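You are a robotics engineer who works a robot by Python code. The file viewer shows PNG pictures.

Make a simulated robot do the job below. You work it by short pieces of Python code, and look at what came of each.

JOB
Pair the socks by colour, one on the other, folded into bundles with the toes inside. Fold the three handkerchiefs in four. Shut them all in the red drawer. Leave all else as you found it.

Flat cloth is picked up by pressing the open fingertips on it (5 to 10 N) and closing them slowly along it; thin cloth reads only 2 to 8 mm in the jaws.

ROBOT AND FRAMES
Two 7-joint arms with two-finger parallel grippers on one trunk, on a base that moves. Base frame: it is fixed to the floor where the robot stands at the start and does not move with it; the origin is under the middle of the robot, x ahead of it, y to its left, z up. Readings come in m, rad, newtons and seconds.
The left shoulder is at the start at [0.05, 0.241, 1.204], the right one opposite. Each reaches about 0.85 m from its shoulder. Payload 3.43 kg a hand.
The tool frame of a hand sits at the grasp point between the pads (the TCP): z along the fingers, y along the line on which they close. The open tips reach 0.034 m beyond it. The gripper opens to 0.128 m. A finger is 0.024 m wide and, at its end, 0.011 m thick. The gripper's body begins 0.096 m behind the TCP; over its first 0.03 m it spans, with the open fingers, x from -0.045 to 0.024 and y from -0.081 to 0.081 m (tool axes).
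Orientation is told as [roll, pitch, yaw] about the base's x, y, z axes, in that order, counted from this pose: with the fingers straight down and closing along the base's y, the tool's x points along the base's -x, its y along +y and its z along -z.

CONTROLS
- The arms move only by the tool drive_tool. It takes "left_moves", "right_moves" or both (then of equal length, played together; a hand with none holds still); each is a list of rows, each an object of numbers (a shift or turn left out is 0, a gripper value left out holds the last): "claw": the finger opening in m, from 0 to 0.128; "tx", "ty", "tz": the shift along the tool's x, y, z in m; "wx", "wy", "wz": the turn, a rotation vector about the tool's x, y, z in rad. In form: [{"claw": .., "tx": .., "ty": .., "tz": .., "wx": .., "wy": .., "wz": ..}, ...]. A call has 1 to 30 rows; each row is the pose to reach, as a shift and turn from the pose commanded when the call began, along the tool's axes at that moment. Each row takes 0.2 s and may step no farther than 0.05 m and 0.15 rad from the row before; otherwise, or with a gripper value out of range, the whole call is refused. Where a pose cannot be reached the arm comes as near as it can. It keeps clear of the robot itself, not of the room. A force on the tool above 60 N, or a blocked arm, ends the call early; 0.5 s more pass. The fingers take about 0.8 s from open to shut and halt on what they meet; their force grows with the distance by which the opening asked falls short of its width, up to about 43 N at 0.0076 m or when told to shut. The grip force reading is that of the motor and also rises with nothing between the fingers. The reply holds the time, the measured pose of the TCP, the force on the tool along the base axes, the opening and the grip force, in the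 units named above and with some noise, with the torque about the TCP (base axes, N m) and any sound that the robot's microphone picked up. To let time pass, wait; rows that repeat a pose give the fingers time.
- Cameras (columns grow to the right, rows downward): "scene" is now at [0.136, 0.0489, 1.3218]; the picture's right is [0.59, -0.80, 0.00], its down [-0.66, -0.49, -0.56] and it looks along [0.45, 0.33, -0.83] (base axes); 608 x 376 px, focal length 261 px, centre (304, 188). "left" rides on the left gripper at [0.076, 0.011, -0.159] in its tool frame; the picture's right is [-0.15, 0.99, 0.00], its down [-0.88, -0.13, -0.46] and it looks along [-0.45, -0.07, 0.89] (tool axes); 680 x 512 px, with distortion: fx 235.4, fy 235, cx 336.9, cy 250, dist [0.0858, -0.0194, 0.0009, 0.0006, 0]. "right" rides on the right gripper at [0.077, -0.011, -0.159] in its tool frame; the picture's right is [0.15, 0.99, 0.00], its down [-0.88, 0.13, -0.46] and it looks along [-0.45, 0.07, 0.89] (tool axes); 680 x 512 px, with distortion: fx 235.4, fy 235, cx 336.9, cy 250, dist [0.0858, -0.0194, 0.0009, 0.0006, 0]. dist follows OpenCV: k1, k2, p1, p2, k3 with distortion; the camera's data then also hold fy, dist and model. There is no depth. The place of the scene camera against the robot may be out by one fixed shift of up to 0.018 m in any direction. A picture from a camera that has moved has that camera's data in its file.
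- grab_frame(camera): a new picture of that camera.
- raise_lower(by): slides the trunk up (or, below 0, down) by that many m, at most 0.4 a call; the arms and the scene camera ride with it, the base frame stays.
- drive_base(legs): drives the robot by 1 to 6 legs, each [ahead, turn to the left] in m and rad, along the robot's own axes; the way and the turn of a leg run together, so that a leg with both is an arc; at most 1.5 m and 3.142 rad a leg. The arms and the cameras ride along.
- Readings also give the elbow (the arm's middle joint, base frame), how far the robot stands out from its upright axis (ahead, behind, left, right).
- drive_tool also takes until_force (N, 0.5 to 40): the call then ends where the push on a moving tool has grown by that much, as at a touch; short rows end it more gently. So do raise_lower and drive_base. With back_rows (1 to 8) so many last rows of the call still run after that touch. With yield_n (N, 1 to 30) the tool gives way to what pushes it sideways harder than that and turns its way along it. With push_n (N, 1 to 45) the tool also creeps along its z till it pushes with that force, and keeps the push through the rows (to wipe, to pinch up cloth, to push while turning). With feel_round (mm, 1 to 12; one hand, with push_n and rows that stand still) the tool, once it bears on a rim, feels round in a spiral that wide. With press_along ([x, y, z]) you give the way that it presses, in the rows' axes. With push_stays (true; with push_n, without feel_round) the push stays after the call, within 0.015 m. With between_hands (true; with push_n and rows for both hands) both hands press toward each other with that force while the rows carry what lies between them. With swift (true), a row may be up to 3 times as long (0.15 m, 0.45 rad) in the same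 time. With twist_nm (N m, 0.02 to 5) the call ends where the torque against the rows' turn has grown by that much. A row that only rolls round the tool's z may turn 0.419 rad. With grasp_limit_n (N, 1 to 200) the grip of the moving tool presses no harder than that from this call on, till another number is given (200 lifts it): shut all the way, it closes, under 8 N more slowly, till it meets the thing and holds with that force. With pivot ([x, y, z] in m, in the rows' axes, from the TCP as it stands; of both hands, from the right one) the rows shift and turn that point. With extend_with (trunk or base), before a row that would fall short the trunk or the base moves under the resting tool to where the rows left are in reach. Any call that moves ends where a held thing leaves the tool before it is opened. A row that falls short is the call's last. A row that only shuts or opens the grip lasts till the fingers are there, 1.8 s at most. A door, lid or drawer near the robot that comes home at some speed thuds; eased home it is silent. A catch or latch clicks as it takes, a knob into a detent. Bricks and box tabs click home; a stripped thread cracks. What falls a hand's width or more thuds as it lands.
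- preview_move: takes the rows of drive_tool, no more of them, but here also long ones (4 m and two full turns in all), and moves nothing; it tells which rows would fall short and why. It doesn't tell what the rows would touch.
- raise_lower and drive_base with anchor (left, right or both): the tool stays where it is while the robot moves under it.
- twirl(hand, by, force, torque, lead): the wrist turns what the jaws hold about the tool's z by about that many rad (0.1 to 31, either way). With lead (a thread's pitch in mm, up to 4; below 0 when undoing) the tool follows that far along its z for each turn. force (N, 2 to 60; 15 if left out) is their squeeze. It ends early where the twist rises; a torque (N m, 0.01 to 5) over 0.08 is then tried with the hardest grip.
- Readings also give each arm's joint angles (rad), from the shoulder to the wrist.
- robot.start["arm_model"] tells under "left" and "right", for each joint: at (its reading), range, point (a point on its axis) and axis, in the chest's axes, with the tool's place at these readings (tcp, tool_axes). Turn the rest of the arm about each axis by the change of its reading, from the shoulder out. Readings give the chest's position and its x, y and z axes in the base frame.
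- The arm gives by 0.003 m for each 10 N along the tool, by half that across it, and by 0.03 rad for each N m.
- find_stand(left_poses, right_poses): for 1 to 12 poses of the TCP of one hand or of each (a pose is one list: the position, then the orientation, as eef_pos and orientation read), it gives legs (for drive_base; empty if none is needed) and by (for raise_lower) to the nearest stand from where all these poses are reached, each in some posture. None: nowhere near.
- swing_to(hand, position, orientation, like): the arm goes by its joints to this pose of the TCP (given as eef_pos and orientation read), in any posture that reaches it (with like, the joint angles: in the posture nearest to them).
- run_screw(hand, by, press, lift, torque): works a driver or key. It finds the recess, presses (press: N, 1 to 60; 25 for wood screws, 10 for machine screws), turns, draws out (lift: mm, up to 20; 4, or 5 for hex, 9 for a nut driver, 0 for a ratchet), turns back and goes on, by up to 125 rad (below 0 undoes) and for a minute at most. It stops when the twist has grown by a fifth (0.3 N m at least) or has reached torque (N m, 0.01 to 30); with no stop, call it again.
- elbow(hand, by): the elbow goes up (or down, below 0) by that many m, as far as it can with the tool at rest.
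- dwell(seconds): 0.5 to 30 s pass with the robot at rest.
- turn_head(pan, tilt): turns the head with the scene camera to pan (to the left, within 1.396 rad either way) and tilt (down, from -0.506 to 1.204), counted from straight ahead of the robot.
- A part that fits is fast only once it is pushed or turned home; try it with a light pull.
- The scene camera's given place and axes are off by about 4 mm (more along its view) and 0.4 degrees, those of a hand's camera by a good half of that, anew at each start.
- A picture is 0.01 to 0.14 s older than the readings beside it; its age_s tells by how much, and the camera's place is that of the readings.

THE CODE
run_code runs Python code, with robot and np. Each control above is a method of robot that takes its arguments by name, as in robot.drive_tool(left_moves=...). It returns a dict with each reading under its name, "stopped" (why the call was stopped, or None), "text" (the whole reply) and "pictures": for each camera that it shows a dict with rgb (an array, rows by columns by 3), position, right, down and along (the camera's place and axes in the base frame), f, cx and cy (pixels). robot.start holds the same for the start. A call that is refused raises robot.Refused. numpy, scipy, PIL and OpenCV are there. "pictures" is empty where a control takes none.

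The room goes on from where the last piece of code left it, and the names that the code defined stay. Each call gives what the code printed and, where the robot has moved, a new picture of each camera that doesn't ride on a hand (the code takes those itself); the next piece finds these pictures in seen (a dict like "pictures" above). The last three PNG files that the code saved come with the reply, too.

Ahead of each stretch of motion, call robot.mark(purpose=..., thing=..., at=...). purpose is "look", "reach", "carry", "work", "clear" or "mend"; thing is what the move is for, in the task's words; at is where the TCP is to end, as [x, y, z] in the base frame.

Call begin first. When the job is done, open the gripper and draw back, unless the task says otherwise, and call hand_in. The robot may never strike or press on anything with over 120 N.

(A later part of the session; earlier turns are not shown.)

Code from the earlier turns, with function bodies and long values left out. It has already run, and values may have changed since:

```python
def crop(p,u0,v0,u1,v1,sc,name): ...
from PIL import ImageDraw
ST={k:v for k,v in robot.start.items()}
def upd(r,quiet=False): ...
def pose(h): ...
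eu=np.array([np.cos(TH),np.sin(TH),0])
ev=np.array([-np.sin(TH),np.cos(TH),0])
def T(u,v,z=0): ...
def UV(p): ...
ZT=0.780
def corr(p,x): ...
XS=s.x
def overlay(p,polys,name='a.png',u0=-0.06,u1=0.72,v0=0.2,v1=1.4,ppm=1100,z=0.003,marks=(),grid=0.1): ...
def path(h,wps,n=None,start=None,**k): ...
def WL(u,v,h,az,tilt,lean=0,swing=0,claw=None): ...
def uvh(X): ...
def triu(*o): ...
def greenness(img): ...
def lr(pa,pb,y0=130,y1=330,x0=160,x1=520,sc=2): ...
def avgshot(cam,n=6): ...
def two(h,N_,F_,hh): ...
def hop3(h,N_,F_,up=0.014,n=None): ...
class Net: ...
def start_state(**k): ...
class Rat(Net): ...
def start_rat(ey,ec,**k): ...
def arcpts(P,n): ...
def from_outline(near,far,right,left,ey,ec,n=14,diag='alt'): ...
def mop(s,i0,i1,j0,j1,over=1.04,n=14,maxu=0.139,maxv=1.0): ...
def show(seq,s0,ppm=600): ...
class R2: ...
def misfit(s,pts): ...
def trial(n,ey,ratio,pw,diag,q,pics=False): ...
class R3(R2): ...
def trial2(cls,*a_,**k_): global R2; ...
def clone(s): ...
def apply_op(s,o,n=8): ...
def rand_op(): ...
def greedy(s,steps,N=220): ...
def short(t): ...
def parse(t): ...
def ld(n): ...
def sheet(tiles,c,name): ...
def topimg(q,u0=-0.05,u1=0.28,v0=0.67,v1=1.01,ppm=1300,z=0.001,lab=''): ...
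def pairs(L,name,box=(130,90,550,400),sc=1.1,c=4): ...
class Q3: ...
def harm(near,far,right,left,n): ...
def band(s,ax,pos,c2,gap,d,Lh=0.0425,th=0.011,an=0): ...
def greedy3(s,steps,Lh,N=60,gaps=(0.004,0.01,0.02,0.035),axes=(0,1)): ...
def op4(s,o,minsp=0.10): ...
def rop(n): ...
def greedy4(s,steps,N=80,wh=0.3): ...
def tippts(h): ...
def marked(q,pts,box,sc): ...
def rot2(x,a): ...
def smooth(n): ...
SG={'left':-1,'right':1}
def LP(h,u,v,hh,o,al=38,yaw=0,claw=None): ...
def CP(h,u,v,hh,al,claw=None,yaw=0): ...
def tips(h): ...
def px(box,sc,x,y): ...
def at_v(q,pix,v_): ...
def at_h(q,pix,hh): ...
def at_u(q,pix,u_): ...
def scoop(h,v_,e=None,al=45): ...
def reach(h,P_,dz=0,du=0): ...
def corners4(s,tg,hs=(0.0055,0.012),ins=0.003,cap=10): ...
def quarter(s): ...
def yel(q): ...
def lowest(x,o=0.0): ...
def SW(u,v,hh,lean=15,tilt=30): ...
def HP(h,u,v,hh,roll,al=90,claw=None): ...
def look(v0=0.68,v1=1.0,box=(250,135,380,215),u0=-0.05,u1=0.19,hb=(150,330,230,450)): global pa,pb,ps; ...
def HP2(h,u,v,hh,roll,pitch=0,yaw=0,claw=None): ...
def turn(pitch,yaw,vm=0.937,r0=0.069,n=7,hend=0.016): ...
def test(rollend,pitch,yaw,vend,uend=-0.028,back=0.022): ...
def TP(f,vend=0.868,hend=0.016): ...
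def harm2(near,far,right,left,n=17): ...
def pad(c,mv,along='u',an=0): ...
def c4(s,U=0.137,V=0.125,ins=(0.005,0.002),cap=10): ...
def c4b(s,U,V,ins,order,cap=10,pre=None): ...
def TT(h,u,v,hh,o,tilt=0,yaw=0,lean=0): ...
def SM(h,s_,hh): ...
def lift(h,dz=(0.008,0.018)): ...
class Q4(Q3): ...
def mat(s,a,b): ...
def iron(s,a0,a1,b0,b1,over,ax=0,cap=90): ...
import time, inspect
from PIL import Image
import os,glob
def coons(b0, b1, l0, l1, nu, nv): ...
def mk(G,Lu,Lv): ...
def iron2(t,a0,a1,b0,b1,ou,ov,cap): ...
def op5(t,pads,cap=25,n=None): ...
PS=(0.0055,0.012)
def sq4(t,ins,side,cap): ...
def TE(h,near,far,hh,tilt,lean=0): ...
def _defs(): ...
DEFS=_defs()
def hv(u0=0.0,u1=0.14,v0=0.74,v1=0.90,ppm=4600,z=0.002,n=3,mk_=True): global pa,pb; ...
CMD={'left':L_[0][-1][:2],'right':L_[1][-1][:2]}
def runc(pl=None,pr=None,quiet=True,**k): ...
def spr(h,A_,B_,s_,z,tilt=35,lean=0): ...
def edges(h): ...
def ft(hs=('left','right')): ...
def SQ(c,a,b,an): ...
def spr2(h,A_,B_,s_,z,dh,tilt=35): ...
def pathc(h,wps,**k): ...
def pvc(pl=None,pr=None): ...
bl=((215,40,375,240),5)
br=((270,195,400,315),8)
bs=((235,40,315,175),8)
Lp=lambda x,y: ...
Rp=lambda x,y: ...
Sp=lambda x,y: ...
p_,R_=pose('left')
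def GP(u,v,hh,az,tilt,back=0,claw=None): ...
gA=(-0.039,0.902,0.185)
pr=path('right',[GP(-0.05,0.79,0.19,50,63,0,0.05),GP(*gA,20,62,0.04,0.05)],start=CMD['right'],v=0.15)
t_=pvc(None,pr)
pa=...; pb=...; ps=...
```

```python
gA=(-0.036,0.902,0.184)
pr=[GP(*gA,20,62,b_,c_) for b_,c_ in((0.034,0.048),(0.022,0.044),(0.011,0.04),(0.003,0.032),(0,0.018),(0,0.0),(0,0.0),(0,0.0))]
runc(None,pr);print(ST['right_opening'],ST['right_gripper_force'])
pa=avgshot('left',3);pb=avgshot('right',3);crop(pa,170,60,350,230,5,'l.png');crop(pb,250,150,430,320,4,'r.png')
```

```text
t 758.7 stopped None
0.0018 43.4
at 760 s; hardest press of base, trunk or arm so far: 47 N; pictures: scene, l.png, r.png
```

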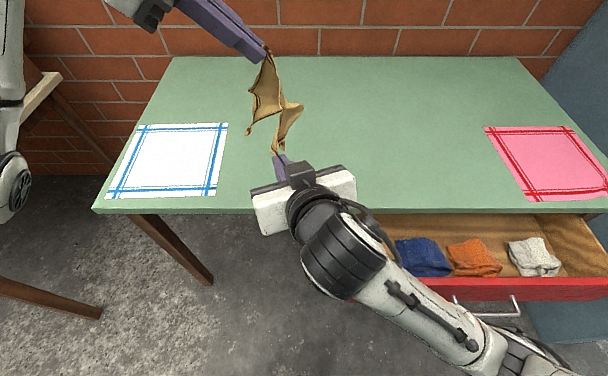

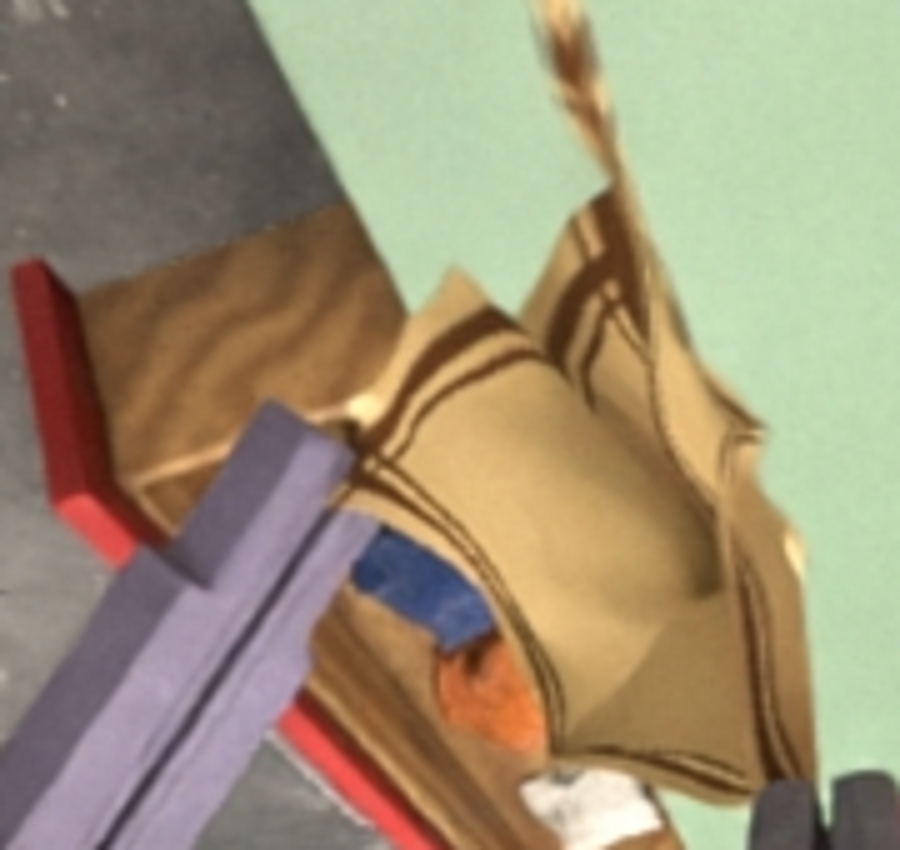

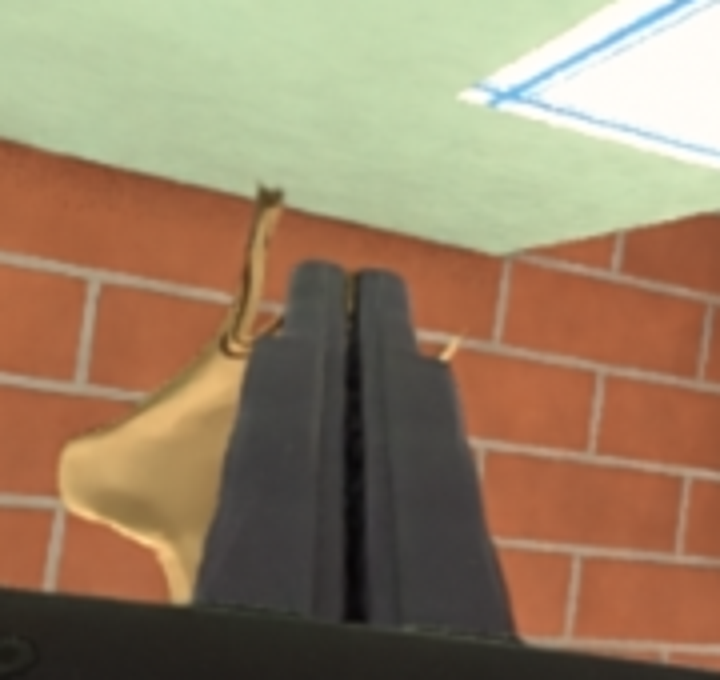

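```python
def tipc(x): return uvh(x[0]+x[1][:,2]*0.030)
def FP(h,u,v,hh,tilt,lean,yaw=0,claw=None):
    """grip point (4 mm behind the tips' middle) at (u,v,hh)"""
    x=WL(0,0,0,SG[h]*90+yaw,tilt,SG[h]*lean);return (T(u,v,hh)-x[1][:,2]*0.030,x[1],claw)
n=20
pl=path('left',[FP('left',0.07,0.935,0.285,38,18,0,0.0),FP('left',0.12,0.933,0.22,35,20,0,0.0)],start=CMD['left'],n=n,claw0=0)
pr=path('right',[GP(0.02,0.79,0.20,62,38,0,0.0),FP('right',0.12,0.747,0.22,8,20,0,0.0)],start=CMD['right'],n=n,claw0=0)
print(len(pl),len(pr),np.round([np.linalg.norm(tipc(a)-tipc(b)) for a,b in zip(pl,pr)],3))
t_=pvc(pl,pr)
```

```text
20 20 [0.17  0.167 0.165 0.165 0.165 0.167 0.169 0.172 0.173 0.175 0.174 0.174 0.174 0.176 0.178 0.18  0.182 0.183 0.185 0.186]
preview(20): every row is in reach
at 760 s; hardest press of base, trunk or arm so far: 47 N; pictures: scene
```

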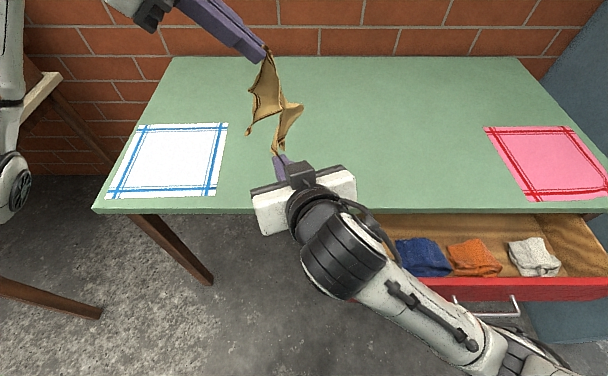

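```python
robot.mark(purpose='mend',thing='yellow handkerchief: hold it open by two corners',at=[float(x) for x in pl[-1][0]])
runc(pl,pr);print(ST['left_opening'],ST['right_opening'])
pa=avgshot('left',3);pb=avgshot('right',3);lr(pa,pb,40,330,170,520,2);ps=corr(avgshot('scene',5),XS);crop(ps,230,50,380,190,6,'c.png')
```

```text
t 764.0 stopped None
0.0018 0.0018
at 765 s; hardest press of base, trunk or arm so far: 47 N; pictures: scene, lr.png, c.png
```

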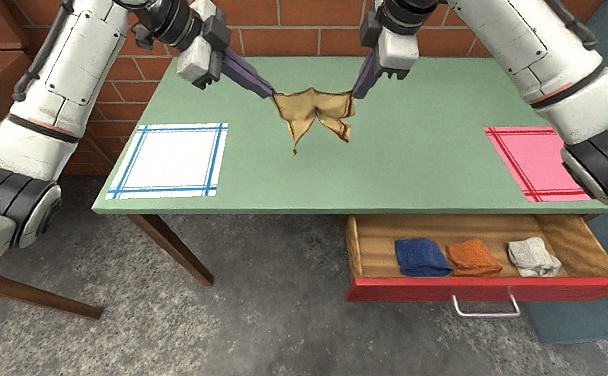

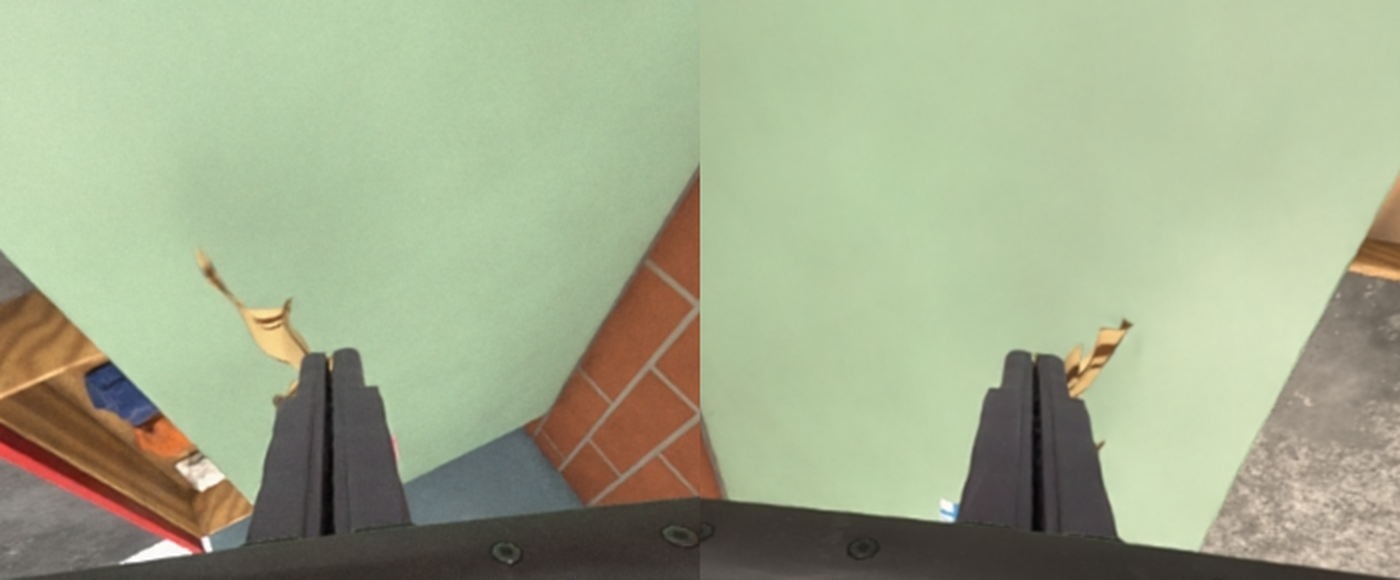

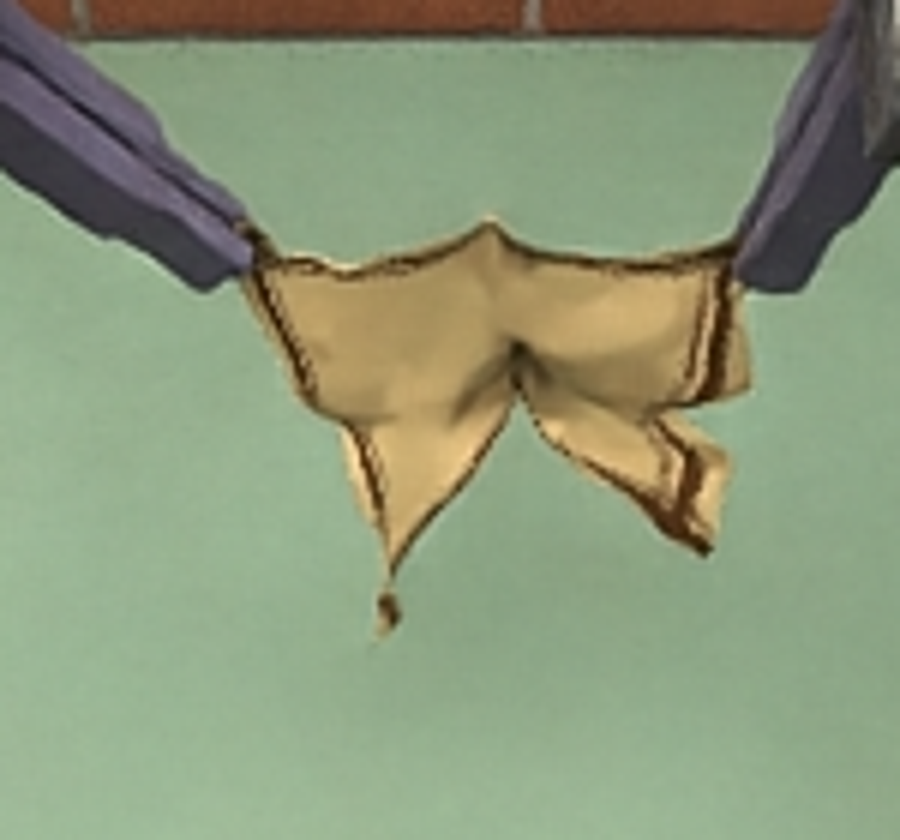

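```python
wps=[(0.19,0.185,38),(0.215,0.135,42),(0.17,0.095,45),(0.11,0.06,47),(0.05,0.034,48),(0.0,0.021,48)]
n=22
pl=path('left',[FP('left',u_,0.935,h_,30,l_,0,0.0) for u_,h_,l_ in wps],start=CMD['left'],n=n,claw0=0)
pr=path('right',[FP('right',u_,0.745,h_,8,l_,0,0.0) for u_,h_,l_ in wps],start=CMD['right'],n=n,claw0=0)
def low(x): return min((x[0]+x[1]@[a,b,0.034])[2] for a in(-0.012,0.012) for b in(-x[2]/2-0.011,x[2]/2+0.011))-ZT
print(len(pl),len(pr),np.round([np.linalg.norm(tipc(a)-tipc(b)) for a,b in zip(pl,pr)],3),low(pl[-1]),low(pr[-1]))
t_=pvc(pl,pr)
if 'every row is in reach' in t_ and len(pl)==len(pr):
    robot.mark(purpose='mend',thing='yellow handkerchief: lay it out',at=[float(x) for x in pl[-1][0]])
    runc(pl,pr);pa=avgshot('left',3);pb=avgshot('right',3);lr(pa,pb,60,350,170,520,2);ps=corr(avgshot('scene',5),XS);crop(ps,240,110,380,220,7,'c.png')
```

```text
22 22 [0.186 0.187 0.188 0.188 0.189 0.19  0.19  0.19  0.19  0.19  0.19  0.19  0.19  0.19  0.19  0.19  0.19  0.19  0.19  0.19  0.19  0.19 ] 0.00649268686736959 0.009057432449358194
preview(22): every row is in reach
t 769.5 stopped None
at 770 s; hardest press of base, trunk or arm so far: 47 N; pictures: scene, lr.png, c.png
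```

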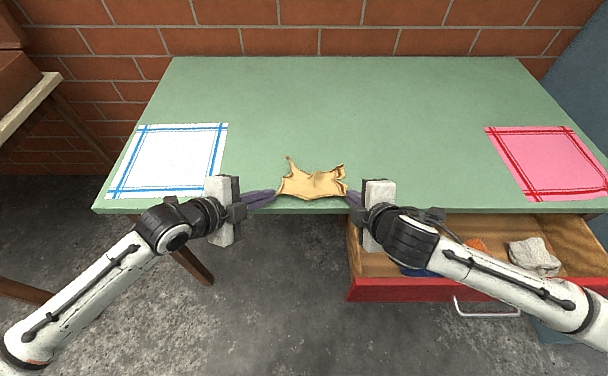

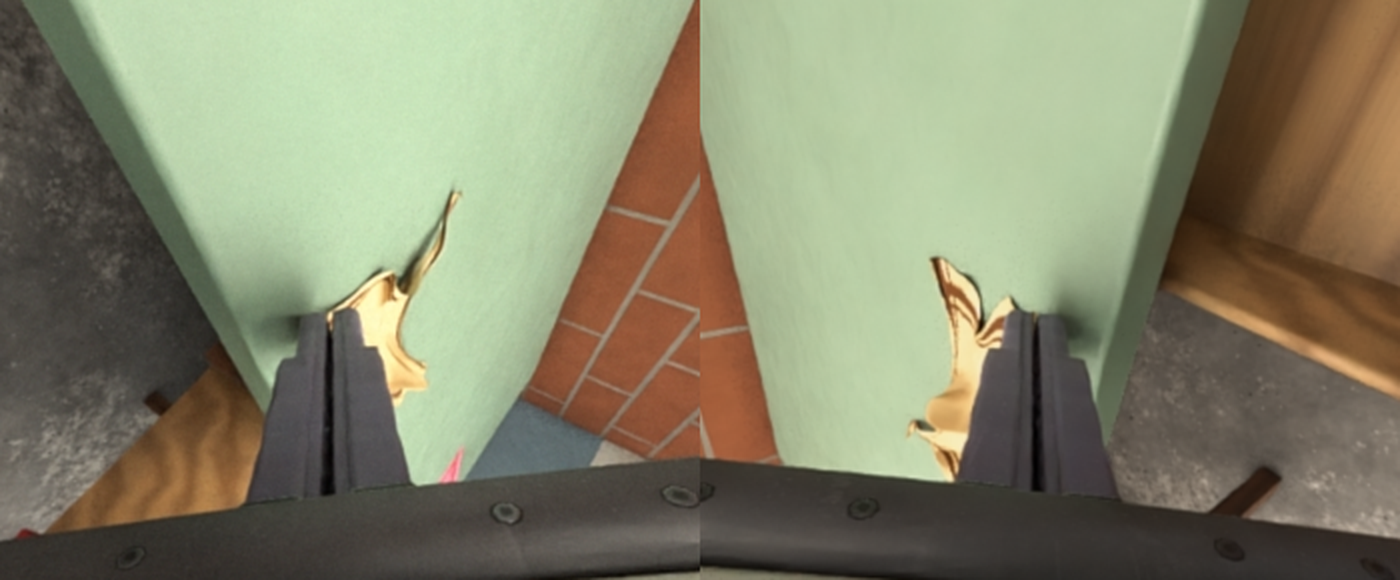

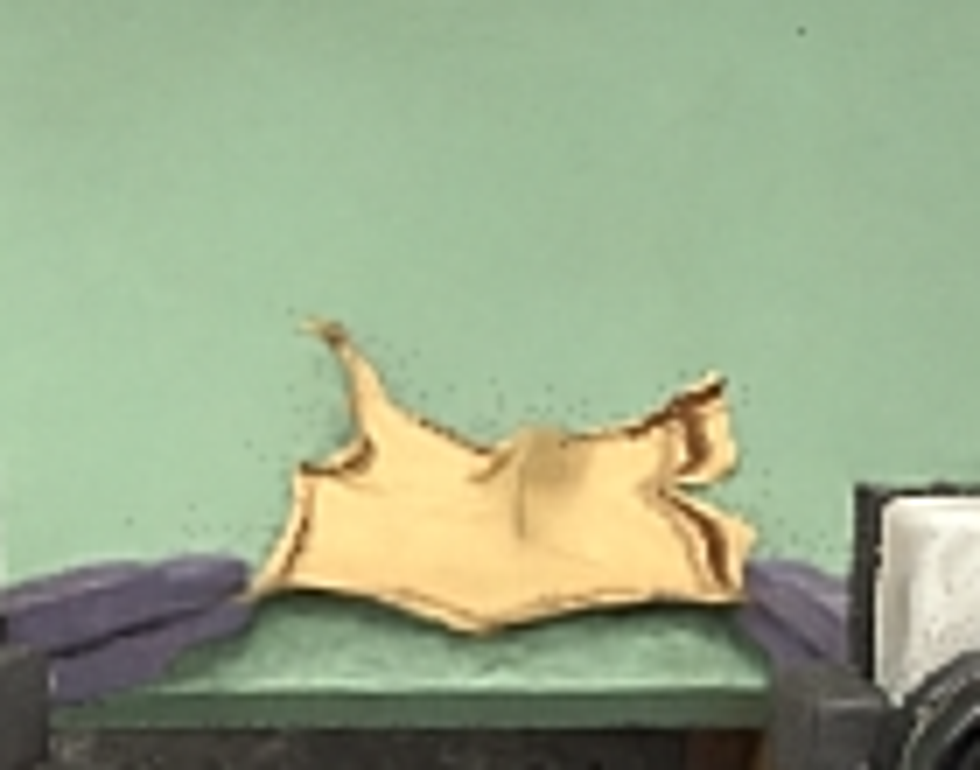

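```python
def release(h,o=0.02,back=0.035):
    p_,R_=CMD[h];y=R_[:,1]*np.sign(R_[2,1]);z=R_[:,2]
    return [(p_+y*o/4,R_,o/2),(p_+y*o/2,R_,o),(p_+y*o/2,R_,o)]+[(p_+y*o/2-z*back*k_,R_,o) for k_ in(0.2,0.55,1)]
pl=release('left');pr=release('right')
n=12
pl+=path('left',[TT('left',0.0,0.96,0.06,0.05,15,0,25),TT('left',0.06,0.945,0.055,0.08,0)],start=pl[-1][:2],n=n,claw0=0.02)
pr+=path('right',[TT('right',0.0,0.725,0.06,0.05,5,0,25),TT('right',0.06,0.735,0.055,0.08,0)],start=pr[-1][:2],n=n,claw0=0.02)
t_=pvc(pl,pr)
if 'every row is in reach' in t_ and len(pl)==len(pr):
    robot.mark(purpose='mend',thing='yellow handkerchief: let go and set the fingers over it',at=[float(x) for x in pl[-1][0]])
    runc(pl,pr);hv(u0=-0.04,u1=0.2,v0=0.70,v1=0.98,ppm=2700,n=3);ps=corr(avgshot('scene',6),XS);overlay(ps,[],'a.png',-0.04,0.2,0.70,0.98,3600,0.002,grid=0.02)
```

```text
preview(18): every row is in reach
t 774.1 stopped None
at 774 s; hardest press of base, trunk or arm so far: 47 N; pictures: scene, ab.png, a.png
```

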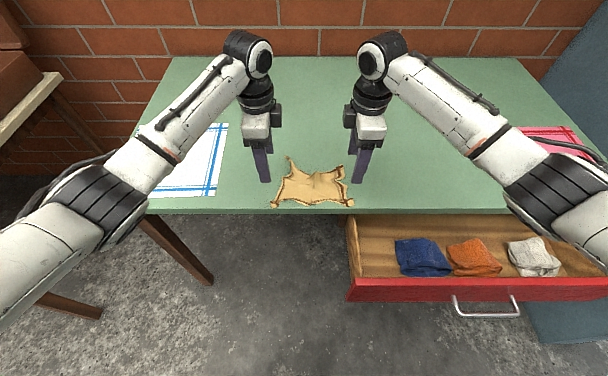

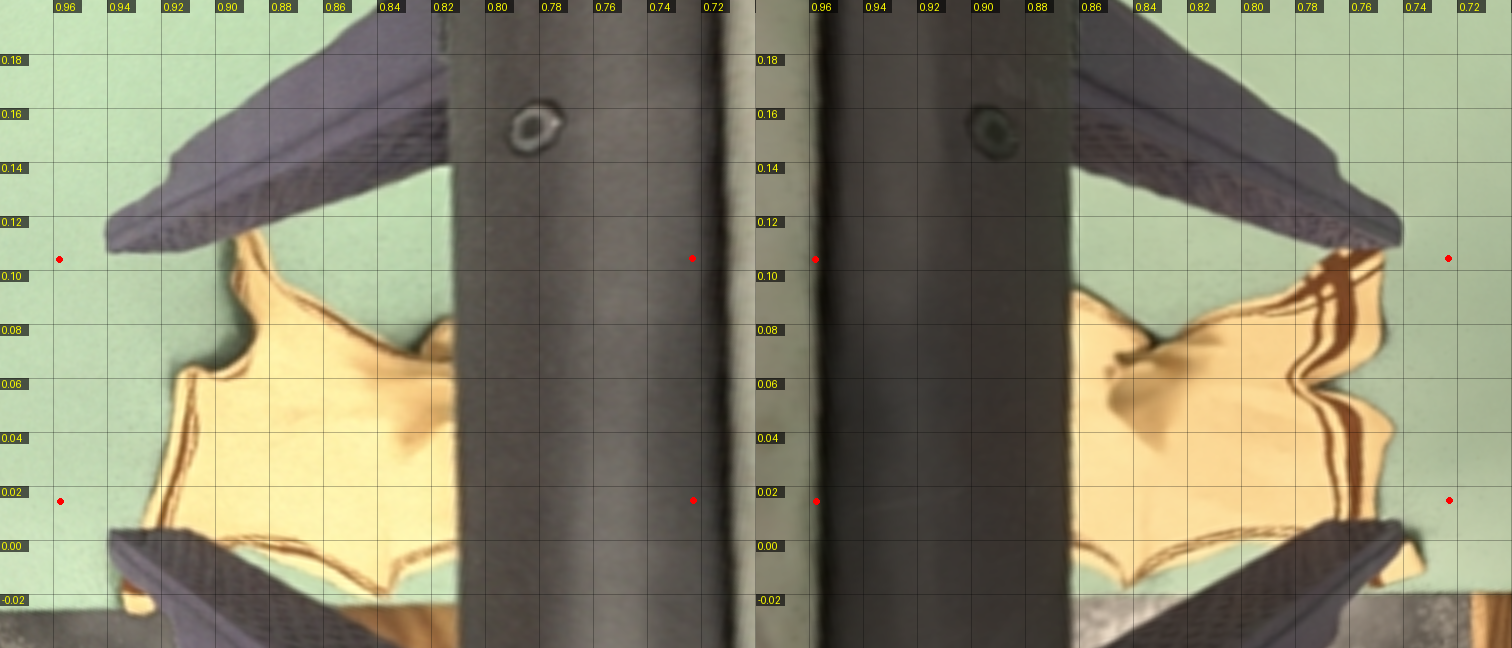

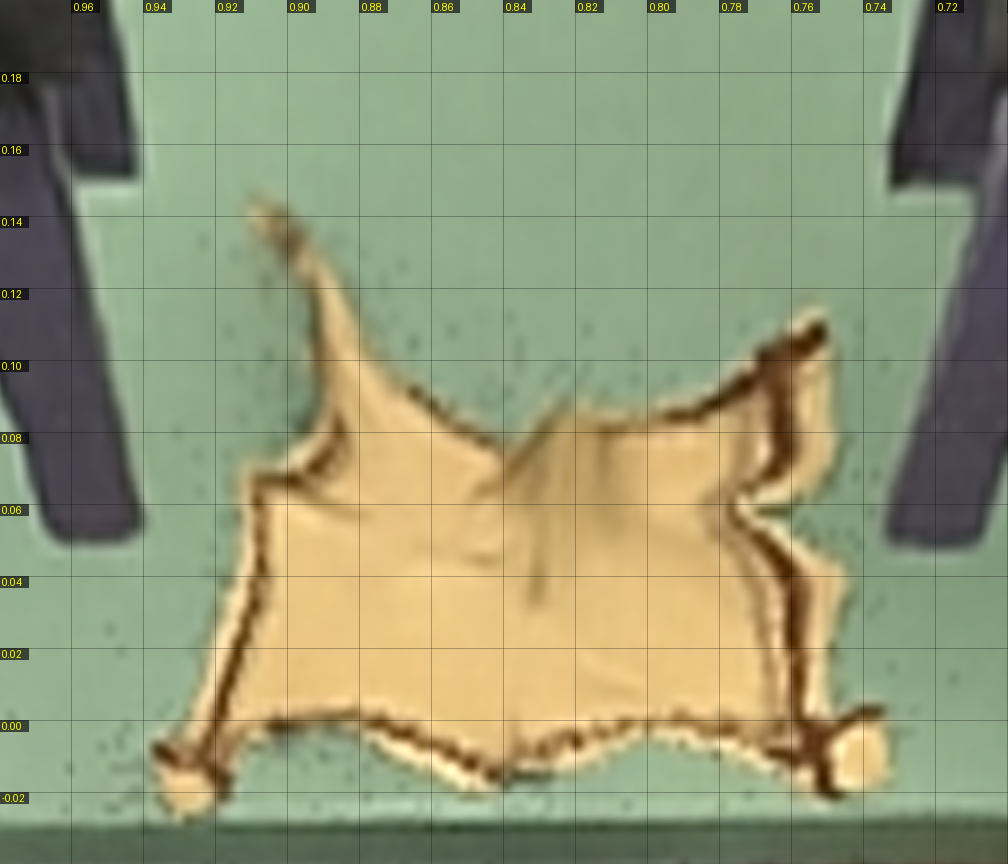

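```python
def quad4(N,c,mids,corners,sides):
    """N even cells; c centre; mids: near,far,right,left; corners nr,nl,fr,fl; sides: polylines"""
    pass
n2=12
NR,NL,FR,FL=(-0.018,0.733),(-0.028,0.932),(0.116,0.750),(0.145,0.908)
mN,mF,mR,mL,cc=(-0.02,0.843),(0.074,0.836),(0.058,0.775),(0.066,0.912),(0.055,0.832)
G_nr=coons([NR,(-0.015,0.76),(-0.004,0.795),mN],[mR,cc],[NR,(0.003,0.738),(0.01,0.75),(0.042,0.745),mR],[mN,cc],n2,n2)
G_nl=coons([mN,(-0.002,0.885),(-0.008,0.912),NL],[cc,mL],[mN,cc],[NL,(-0.005,0.935),(0.01,0.922),mL],n2,n2)
G_fr=coons([mR,cc],[FR,(0.088,0.785),(0.08,0.82),mF],[mR,(0.072,0.748),FR],[cc,mF],n2,n2)
G_fl=coons([cc,mL],[mF,(0.098,0.872),(0.125,0.888),FL],[cc,mF],[mL,(0.08,0.89),(0.12,0.897),FL],n2,n2)
GY=np.concatenate([np.concatenate([G_nr,G_nl[:,1:]],1),np.concatenate([G_fr,G_fl[:,1:]],1)[1:]],0)
def mk2(G,floor=0.2):
    t=Q4(G,0.265,0.265,ey=0.03,ratio=25,floor=floor);t.kmax=4.0
    for k_ in range(3): t.step(np.zeros(0,int),np.zeros((0,2)),iso=0.02,its=3)
    return t
Y0=mk2(GY)
def ironq(t,pts,over,ax,cap=80):
    """pts: 4 material points, hands (0,1) and (2,3)"""
    M_=np.array(pts)*0.265;P=np.array([mat(t,a,b) for a,b in pts]);c=P.mean(0);Q=(M_-M_.mean(0))*over
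    for i in(0,2):
        d=Q[i+1]-Q[i];L=np.linalg.norm(d)
        if L>0.139: m=(Q[i]+Q[i+1])/2;Q[i]=m-d/L*0.0695;Q[i+1]=m+d/L*0.0695
    H=(P-c).T@Q;an=np.arctan2(H[1,0]-H[0,1],H[0,0]+H[1,1]);Q=c+np.array([rot2(q,an) for q in Q]);a2=an+(0 if ax==0 else np.pi/2)
    op5(t,[(p_,a2,q_-p_,PS) for p_,q_ in zip(P,Q)],cap,n=max(4,int(np.linalg.norm(Q-P,axis=1).max()/0.003)))
def rect(a0,a1,b0,b1,ax): return [(a0,b0),(a1,b0),(a0,b1),(a1,b1)] if ax==0 else [(b0,a0),(b0,a1),(b1,a0),(b1,a1)]
CANDS=[]
for ax_ in(0,1):
    for a0,a1 in((0.03,0.5),(0.5,0.97),(0.27,0.73),(0.03,0.33),(0.67,0.97),(0.35,0.65)):
        for b0,b1 in((0.04,0.96),(0.04,0.5),(0.5,0.96),(0.27,0.73),(0.04,0.7),(0.3,0.96)):
            if ax_==1 and b1-b0<0.5 and a1-a0>0.4: continue
            for ov in(1.03,1.12): CANDS.append((a0,a1,b0,b1,ax_,ov))
def app(t,c_,cap=80):
    t=t.copy();ironq(t,rect(*c_[:5]),c_[5],c_[4],cap);return t
t0=time.time();tt=app(Y0,CANDS[1]);print(len(CANDS),time.time()-t0,Y0.area()/Y0.A0,tt.area()/tt.A0,os.cpu_count())
```

```text
126 0.17532587051391602 0.24979659691469164 0.41570766504033996 2
at 774 s; hardest press of base, trunk or arm so far: 47 N; pictures: none, as the robot has not moved
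```

```python
def greedy(t,steps,cands,tmax=200,seq=None):
    seq=seq or [];t0=time.time();outs=[]
    for k_ in range(steps):
        rs=[]
        for c_ in cands:
            try: x=app(t,c_);rs.append((x.area()/x.A0+0.3*x.hull()/x.A0,c_,x))
            except Exception as ex: pass
        rs.sort(key=lambda r_:-r_[0]);t=rs[0][2];seq.append(rs[0][1]);outs.append(t);print(k_,[(r_[1],round(r_[2].area()/t.A0,2)) for r_ in rs[:3]],round(time.time()-t0),flush=True)
        if time.time()-t0>tmax: break
    return outs,seq
outs,seq=greedy(Y0,7,CANDS,tmax=100)
ims=[Y0.img(0.32,330,'start')]+[x.img(0.32,330,str(c_)) for x,c_ in zip(outs,seq)]
while len(ims)%4: ims.append(ims[0]*0+255)
Image.fromarray(np.concatenate([np.concatenate(ims[i:i+4],1) for i in range(0,len(ims),4)],0)).save('sim.png')
```

```text
0 [((0.27, 0.73, 0.04, 0.96, 0, 1.12), np.float64(0.45)), ((0.5, 0.97, 0.04, 0.96, 0, 1.12), np.float64(0.44)), ((0.03, 0.5, 0.04, 0.96, 1, 1.12), np.float64(0.44))] 16
1 [((0.5, 0.97, 0.04, 0.96, 1, 1.12), np.float64(0.53)), ((0.03, 0.5, 0.04, 0.96, 0, 1.12), np.float64(0.51)), ((0.03, 0.5, 0.04, 0.96, 1, 1.12), np.float64(0.53))] 26
2 [((0.03, 0.5, 0.04, 0.96, 1, 1.12), np.float64(0.64)), ((0.03, 0.5, 0.3, 0.96, 1, 1.12), np.float64(0.6)), ((0.03, 0.5, 0.04, 0.7, 1, 1.12), np.float64(0.6))] 36
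3 [((0.5, 0.97, 0.04, 0.96, 1, 1.12), np.float64(0.63)), ((0.5, 0.97, 0.5, 0.96, 0, 1.12), np.float64(0.63)), ((0.03, 0.5, 0.5, 0.96, 0, 1.12), np.float64(0.63))] 44
4 [((0.03, 0.5, 0.04, 0.96, 1, 1.12), np.float64(0.62)), ((0.5, 0.97, 0.04, 0.5, 0, 1.12), np.float64(0.63)), ((0.03, 0.5, 0.3, 0.96, 1, 1.12), np.float64(0.62))] 52
5 [((0.5, 0.97, 0.04, 0.96, 1, 1.12), np.float64(0.63)), ((0.03, 0.5, 0.04, 0.96, 1, 1.03), np.float64(0.61)), ((0.5, 0.97, 0.3, 0.96, 1, 1.12), np.float64(0.62))] 60
6 [((0.03, 0.5, 0.04, 0.96, 1, 1.12), np.float64(0.63)), ((0.5, 0.97, 0.04, 0.96, 1, 1.03), np.float64(0.62)), ((0.03, 0.5, 0.3, 0.96, 1, 1.12), np.float64(0.62))] 68
at 774 s; hardest press of base, trunk or arm so far: 47 N; pictures: sim.png
```

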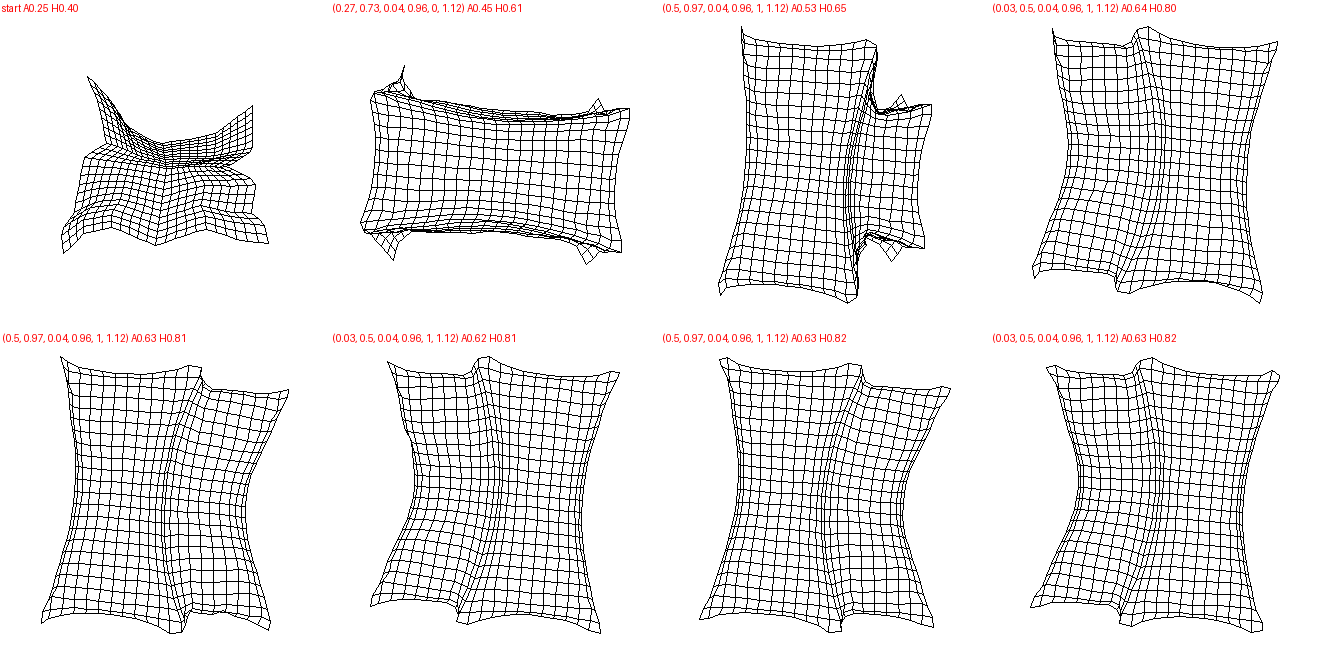

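```python
robot.mark(purpose='mend',thing='yellow handkerchief: smooth its far half',at=[float(x) for x in T(0.1,0.902,0.035)])
upd(robot.drive_base(legs=[[0.06,0.0]]),True);print(ST['robot x, y, heading'],UV(np.r_[ST['robot x, y, heading'][:2],0]))
for h in('left','right'): CMD[h]=pose(h)
def TF(h,near,far,hh,lean=0,tilt=0):
    """flat pads: centres at near and far"""
    near=np.array(near,float);far=np.array(far,float);d=(far-near)/np.linalg.norm(far-near);o=-SG[h]*0.012*np.array([-d[1],d[0]])
    return TE(h,near+o,far+o,hh,tilt,lean)
def pads_(h):
    p_,R_=pose(h);o=ST[h+'_opening']/2+0.0055;e=[uvh(p_+R_@[0,s_*o,0.034]) for s_ in(1,-1)];e.sort(key=lambda q:q[0]);return np.array(e)
def hv(u0=0.0,u1=0.14,v0=0.74,v1=0.90,ppm=4600,z=0.001,n=3,marks=None,grid=0.02):
    global pa,pb
    pa=avgshot('left',n);pb=avgshot('right',n);o=[];vm=(v0+v1)/2
    for p_,(a_,b_) in((pa,(vm-0.01,v1)),(pb,(v0,vm+0.01))):
        overlay(p_,[],'t.png',u0,u1,a_,b_,ppm,z,grid=grid);im=Image.open('t.png').convert('RGB');d=ImageDraw.Draw(im)
        for e in (marks if marks is not None else [e for h in('left','right') for e in pads_(h)]):
            x,y=(b_-e[1])*ppm,(u1-e[0])*ppm;d.rectangle([x-0.012*ppm,y-0.0055*ppm,x+0.012*ppm,y+0.0055*ppm],outline=(255,0,0))
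        o.append(np.array(im))
    os.remove('t.png');Image.fromarray(np.hstack(o)).save('ab.png')
P0={'left':[(0.058,0.902),(0.135,0.902)],'right':[(0.058,0.778),(0.108,0.757)]}
pl,pr=[path(h,[TF(h,np.add(P0[h][0],(-0.012,0)),np.add(P0[h][1],(0.02,0)),0.03)],start=CMD[h],n=5) for h in('left','right')]
runc(pl,pr);hv(0.02,0.17,0.72,0.94,5000,marks=P0['left']+P0['right'],n=5)
```

```text
[0.0722, 0.8491, 0.087] [-0.44395645  0.8488282 ]
t 777.2 stopped None
at 777 s; hardest press of base, trunk or arm so far: 47 N; pictures: scene, ab.png
```

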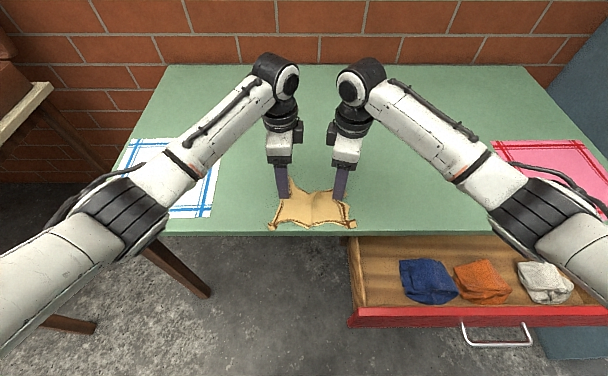

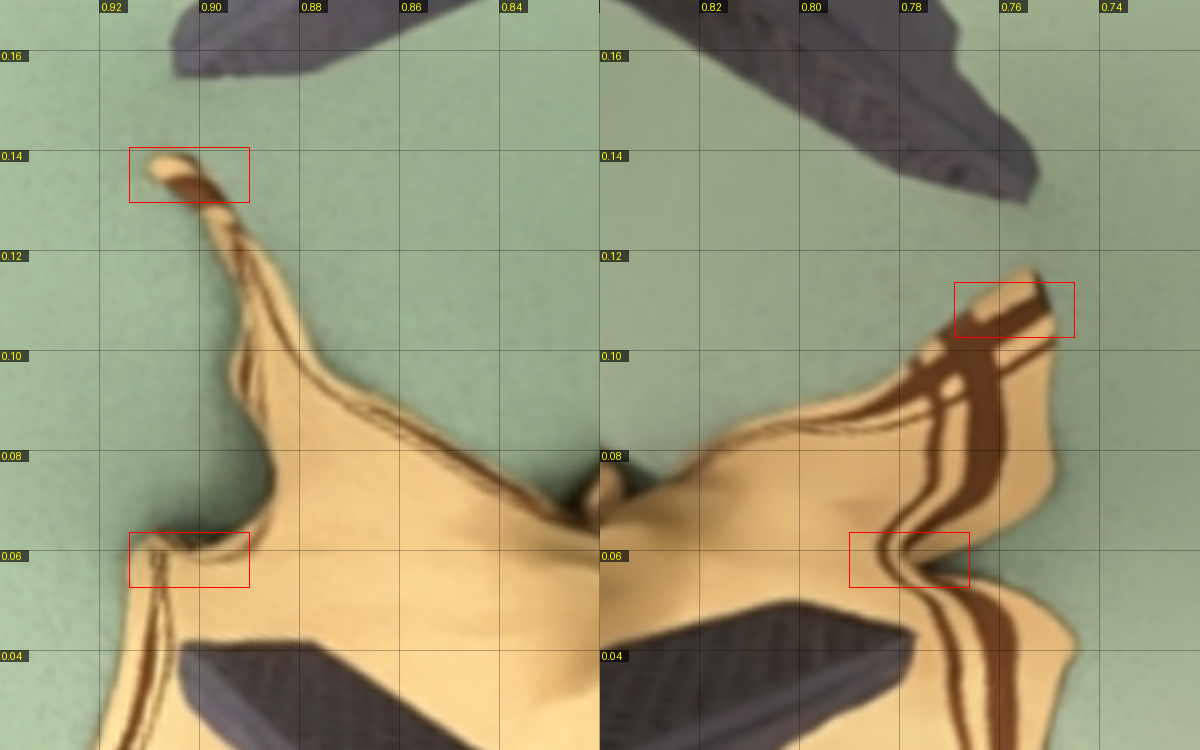

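```python
P0={'left':[(0.056,0.911),(0.133,0.900)],'right':[(0.058,0.775),(0.106,0.758)]}
P1=SQ((0.110,0.838),0.106,0.222,0)
def sprf(h,A_,B_,s_,z,lean=0,tilt=0):
    a,b=np.array(A_[h]),np.array(B_[h]);return TF(h,*(a+(b-a)*s_),z,lean,tilt)
HH={'left':-0.0085,'right':-0.008};LE={'left':-0.6,'right':-0.6}
L_=[]
for h in('left','right'):
    x=path(h,[sprf(h,P0,P1,0,0.012,LE[h])],start=CMD[h],n=4)+[sprf(h,P0,P1,0,z,LE[h]) for z in(0.006,0.001,-0.004,HH[h])]
    x+=[sprf(h,P0,P1,s_,HH[h],LE[h]) for s_ in(0.01,0.05,0.11,0.18,0.25,0.32,0.39,0.46,0.52,0.55)];L_.append(x)
runc(*L_);ft();hv(0.0,0.18,0.70,0.97,4200);ps=corr(avgshot('scene',4),XS);overlay(ps,[],'a.png',-0.05,0.2,0.68,1.0,3000,0.002,grid=0.02)
```

```text
t 781.4 stopped None
left Fuvz [-1.  -4.5 18.7] M(near+) -0.12 of 0.87 lean 0.12 h 1.12 [[0.058, 0.94], [0.151, 0.934]] o 0.0824
right Fuvz [-0.5  0.3 15.2] M(near+) 0.51 of 0.60 lean -0.12 h 0.22 [[0.057, 0.74], [0.135, 0.732]] o 0.0677
at 781 s; hardest press of base, trunk or arm so far: 47 N; pictures: scene, ab.png, a.png
```

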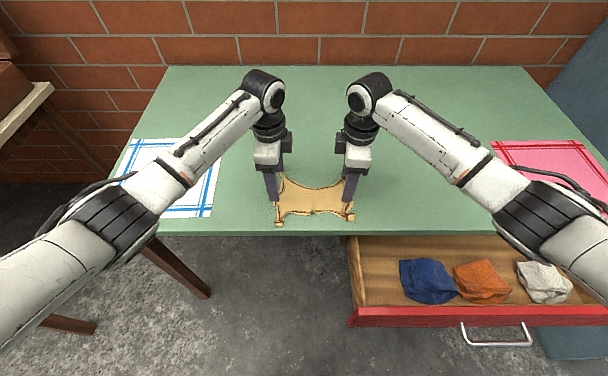

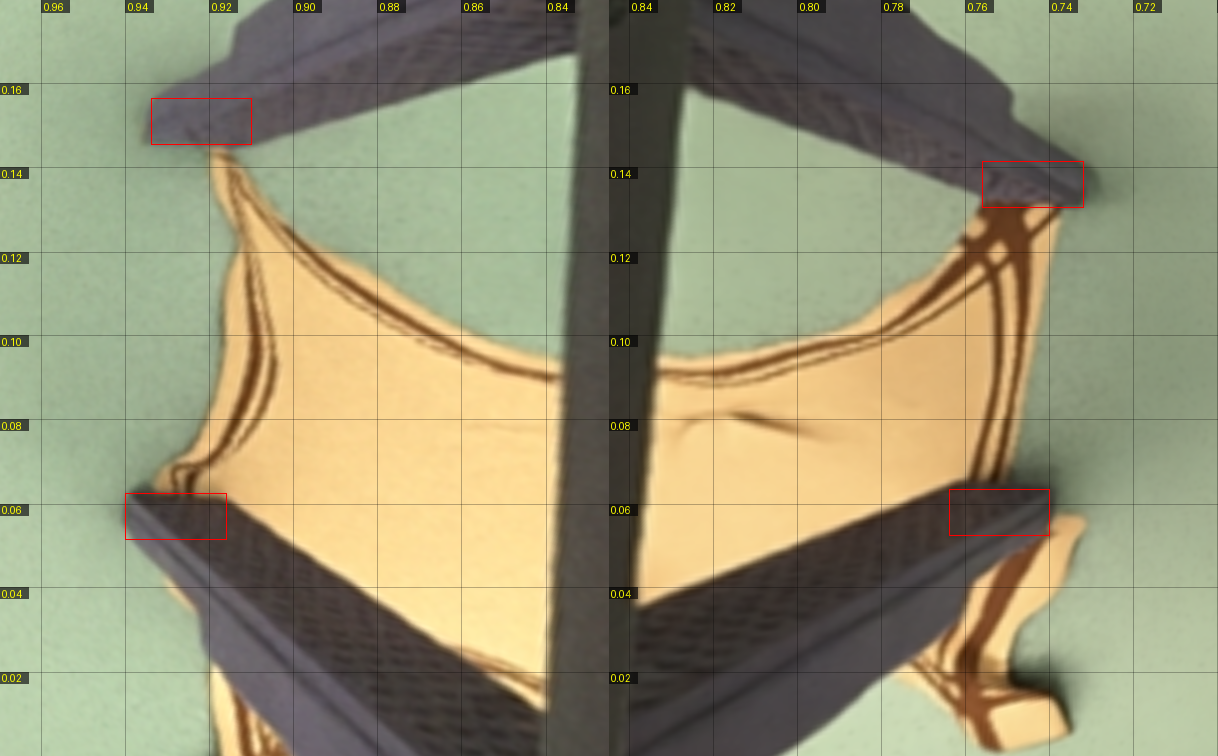

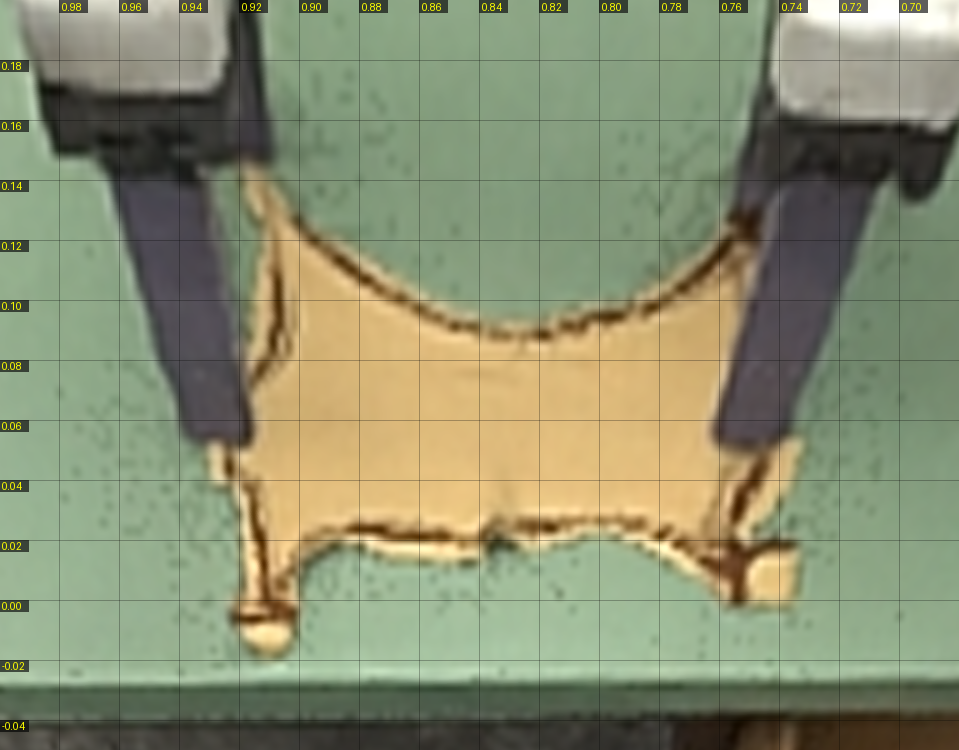

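```python
HH={'left':-0.009,'right':-0.0095};LE={'left':-0.45,'right':-0.8}
L_=[[sprf(h,P0,P1,s_,HH[h],LE[h]) for s_ in(0.58,0.64,0.71,0.78,0.85,0.92,0.98,1.03,1.05)] for h in('left','right')]
runc(*L_);ft();hv(0.0,0.19,0.69,0.98,4000);ps=corr(avgshot('scene',4),XS);overlay(ps,[],'a.png',-0.05,0.2,0.68,1.0,3000,0.002,grid=0.02)
```

```text
t 783.8 stopped None
left Fuvz [-1.6 -6.3 16.6] M(near+) -0.33 of 0.89 lean 0.12 h 0.98 [[0.057, 0.958], [0.165, 0.958]] o 0.0968
right Fuvz [ 1.1  4.2 16.4] M(near+) 0.57 of 0.88 lean -0.29 h -0.14 [[0.057, 0.718], [0.165, 0.718]] o 0.0968
at 784 s; hardest press of base, trunk or arm so far: 47 N; pictures: scene, ab.png, a.png
```

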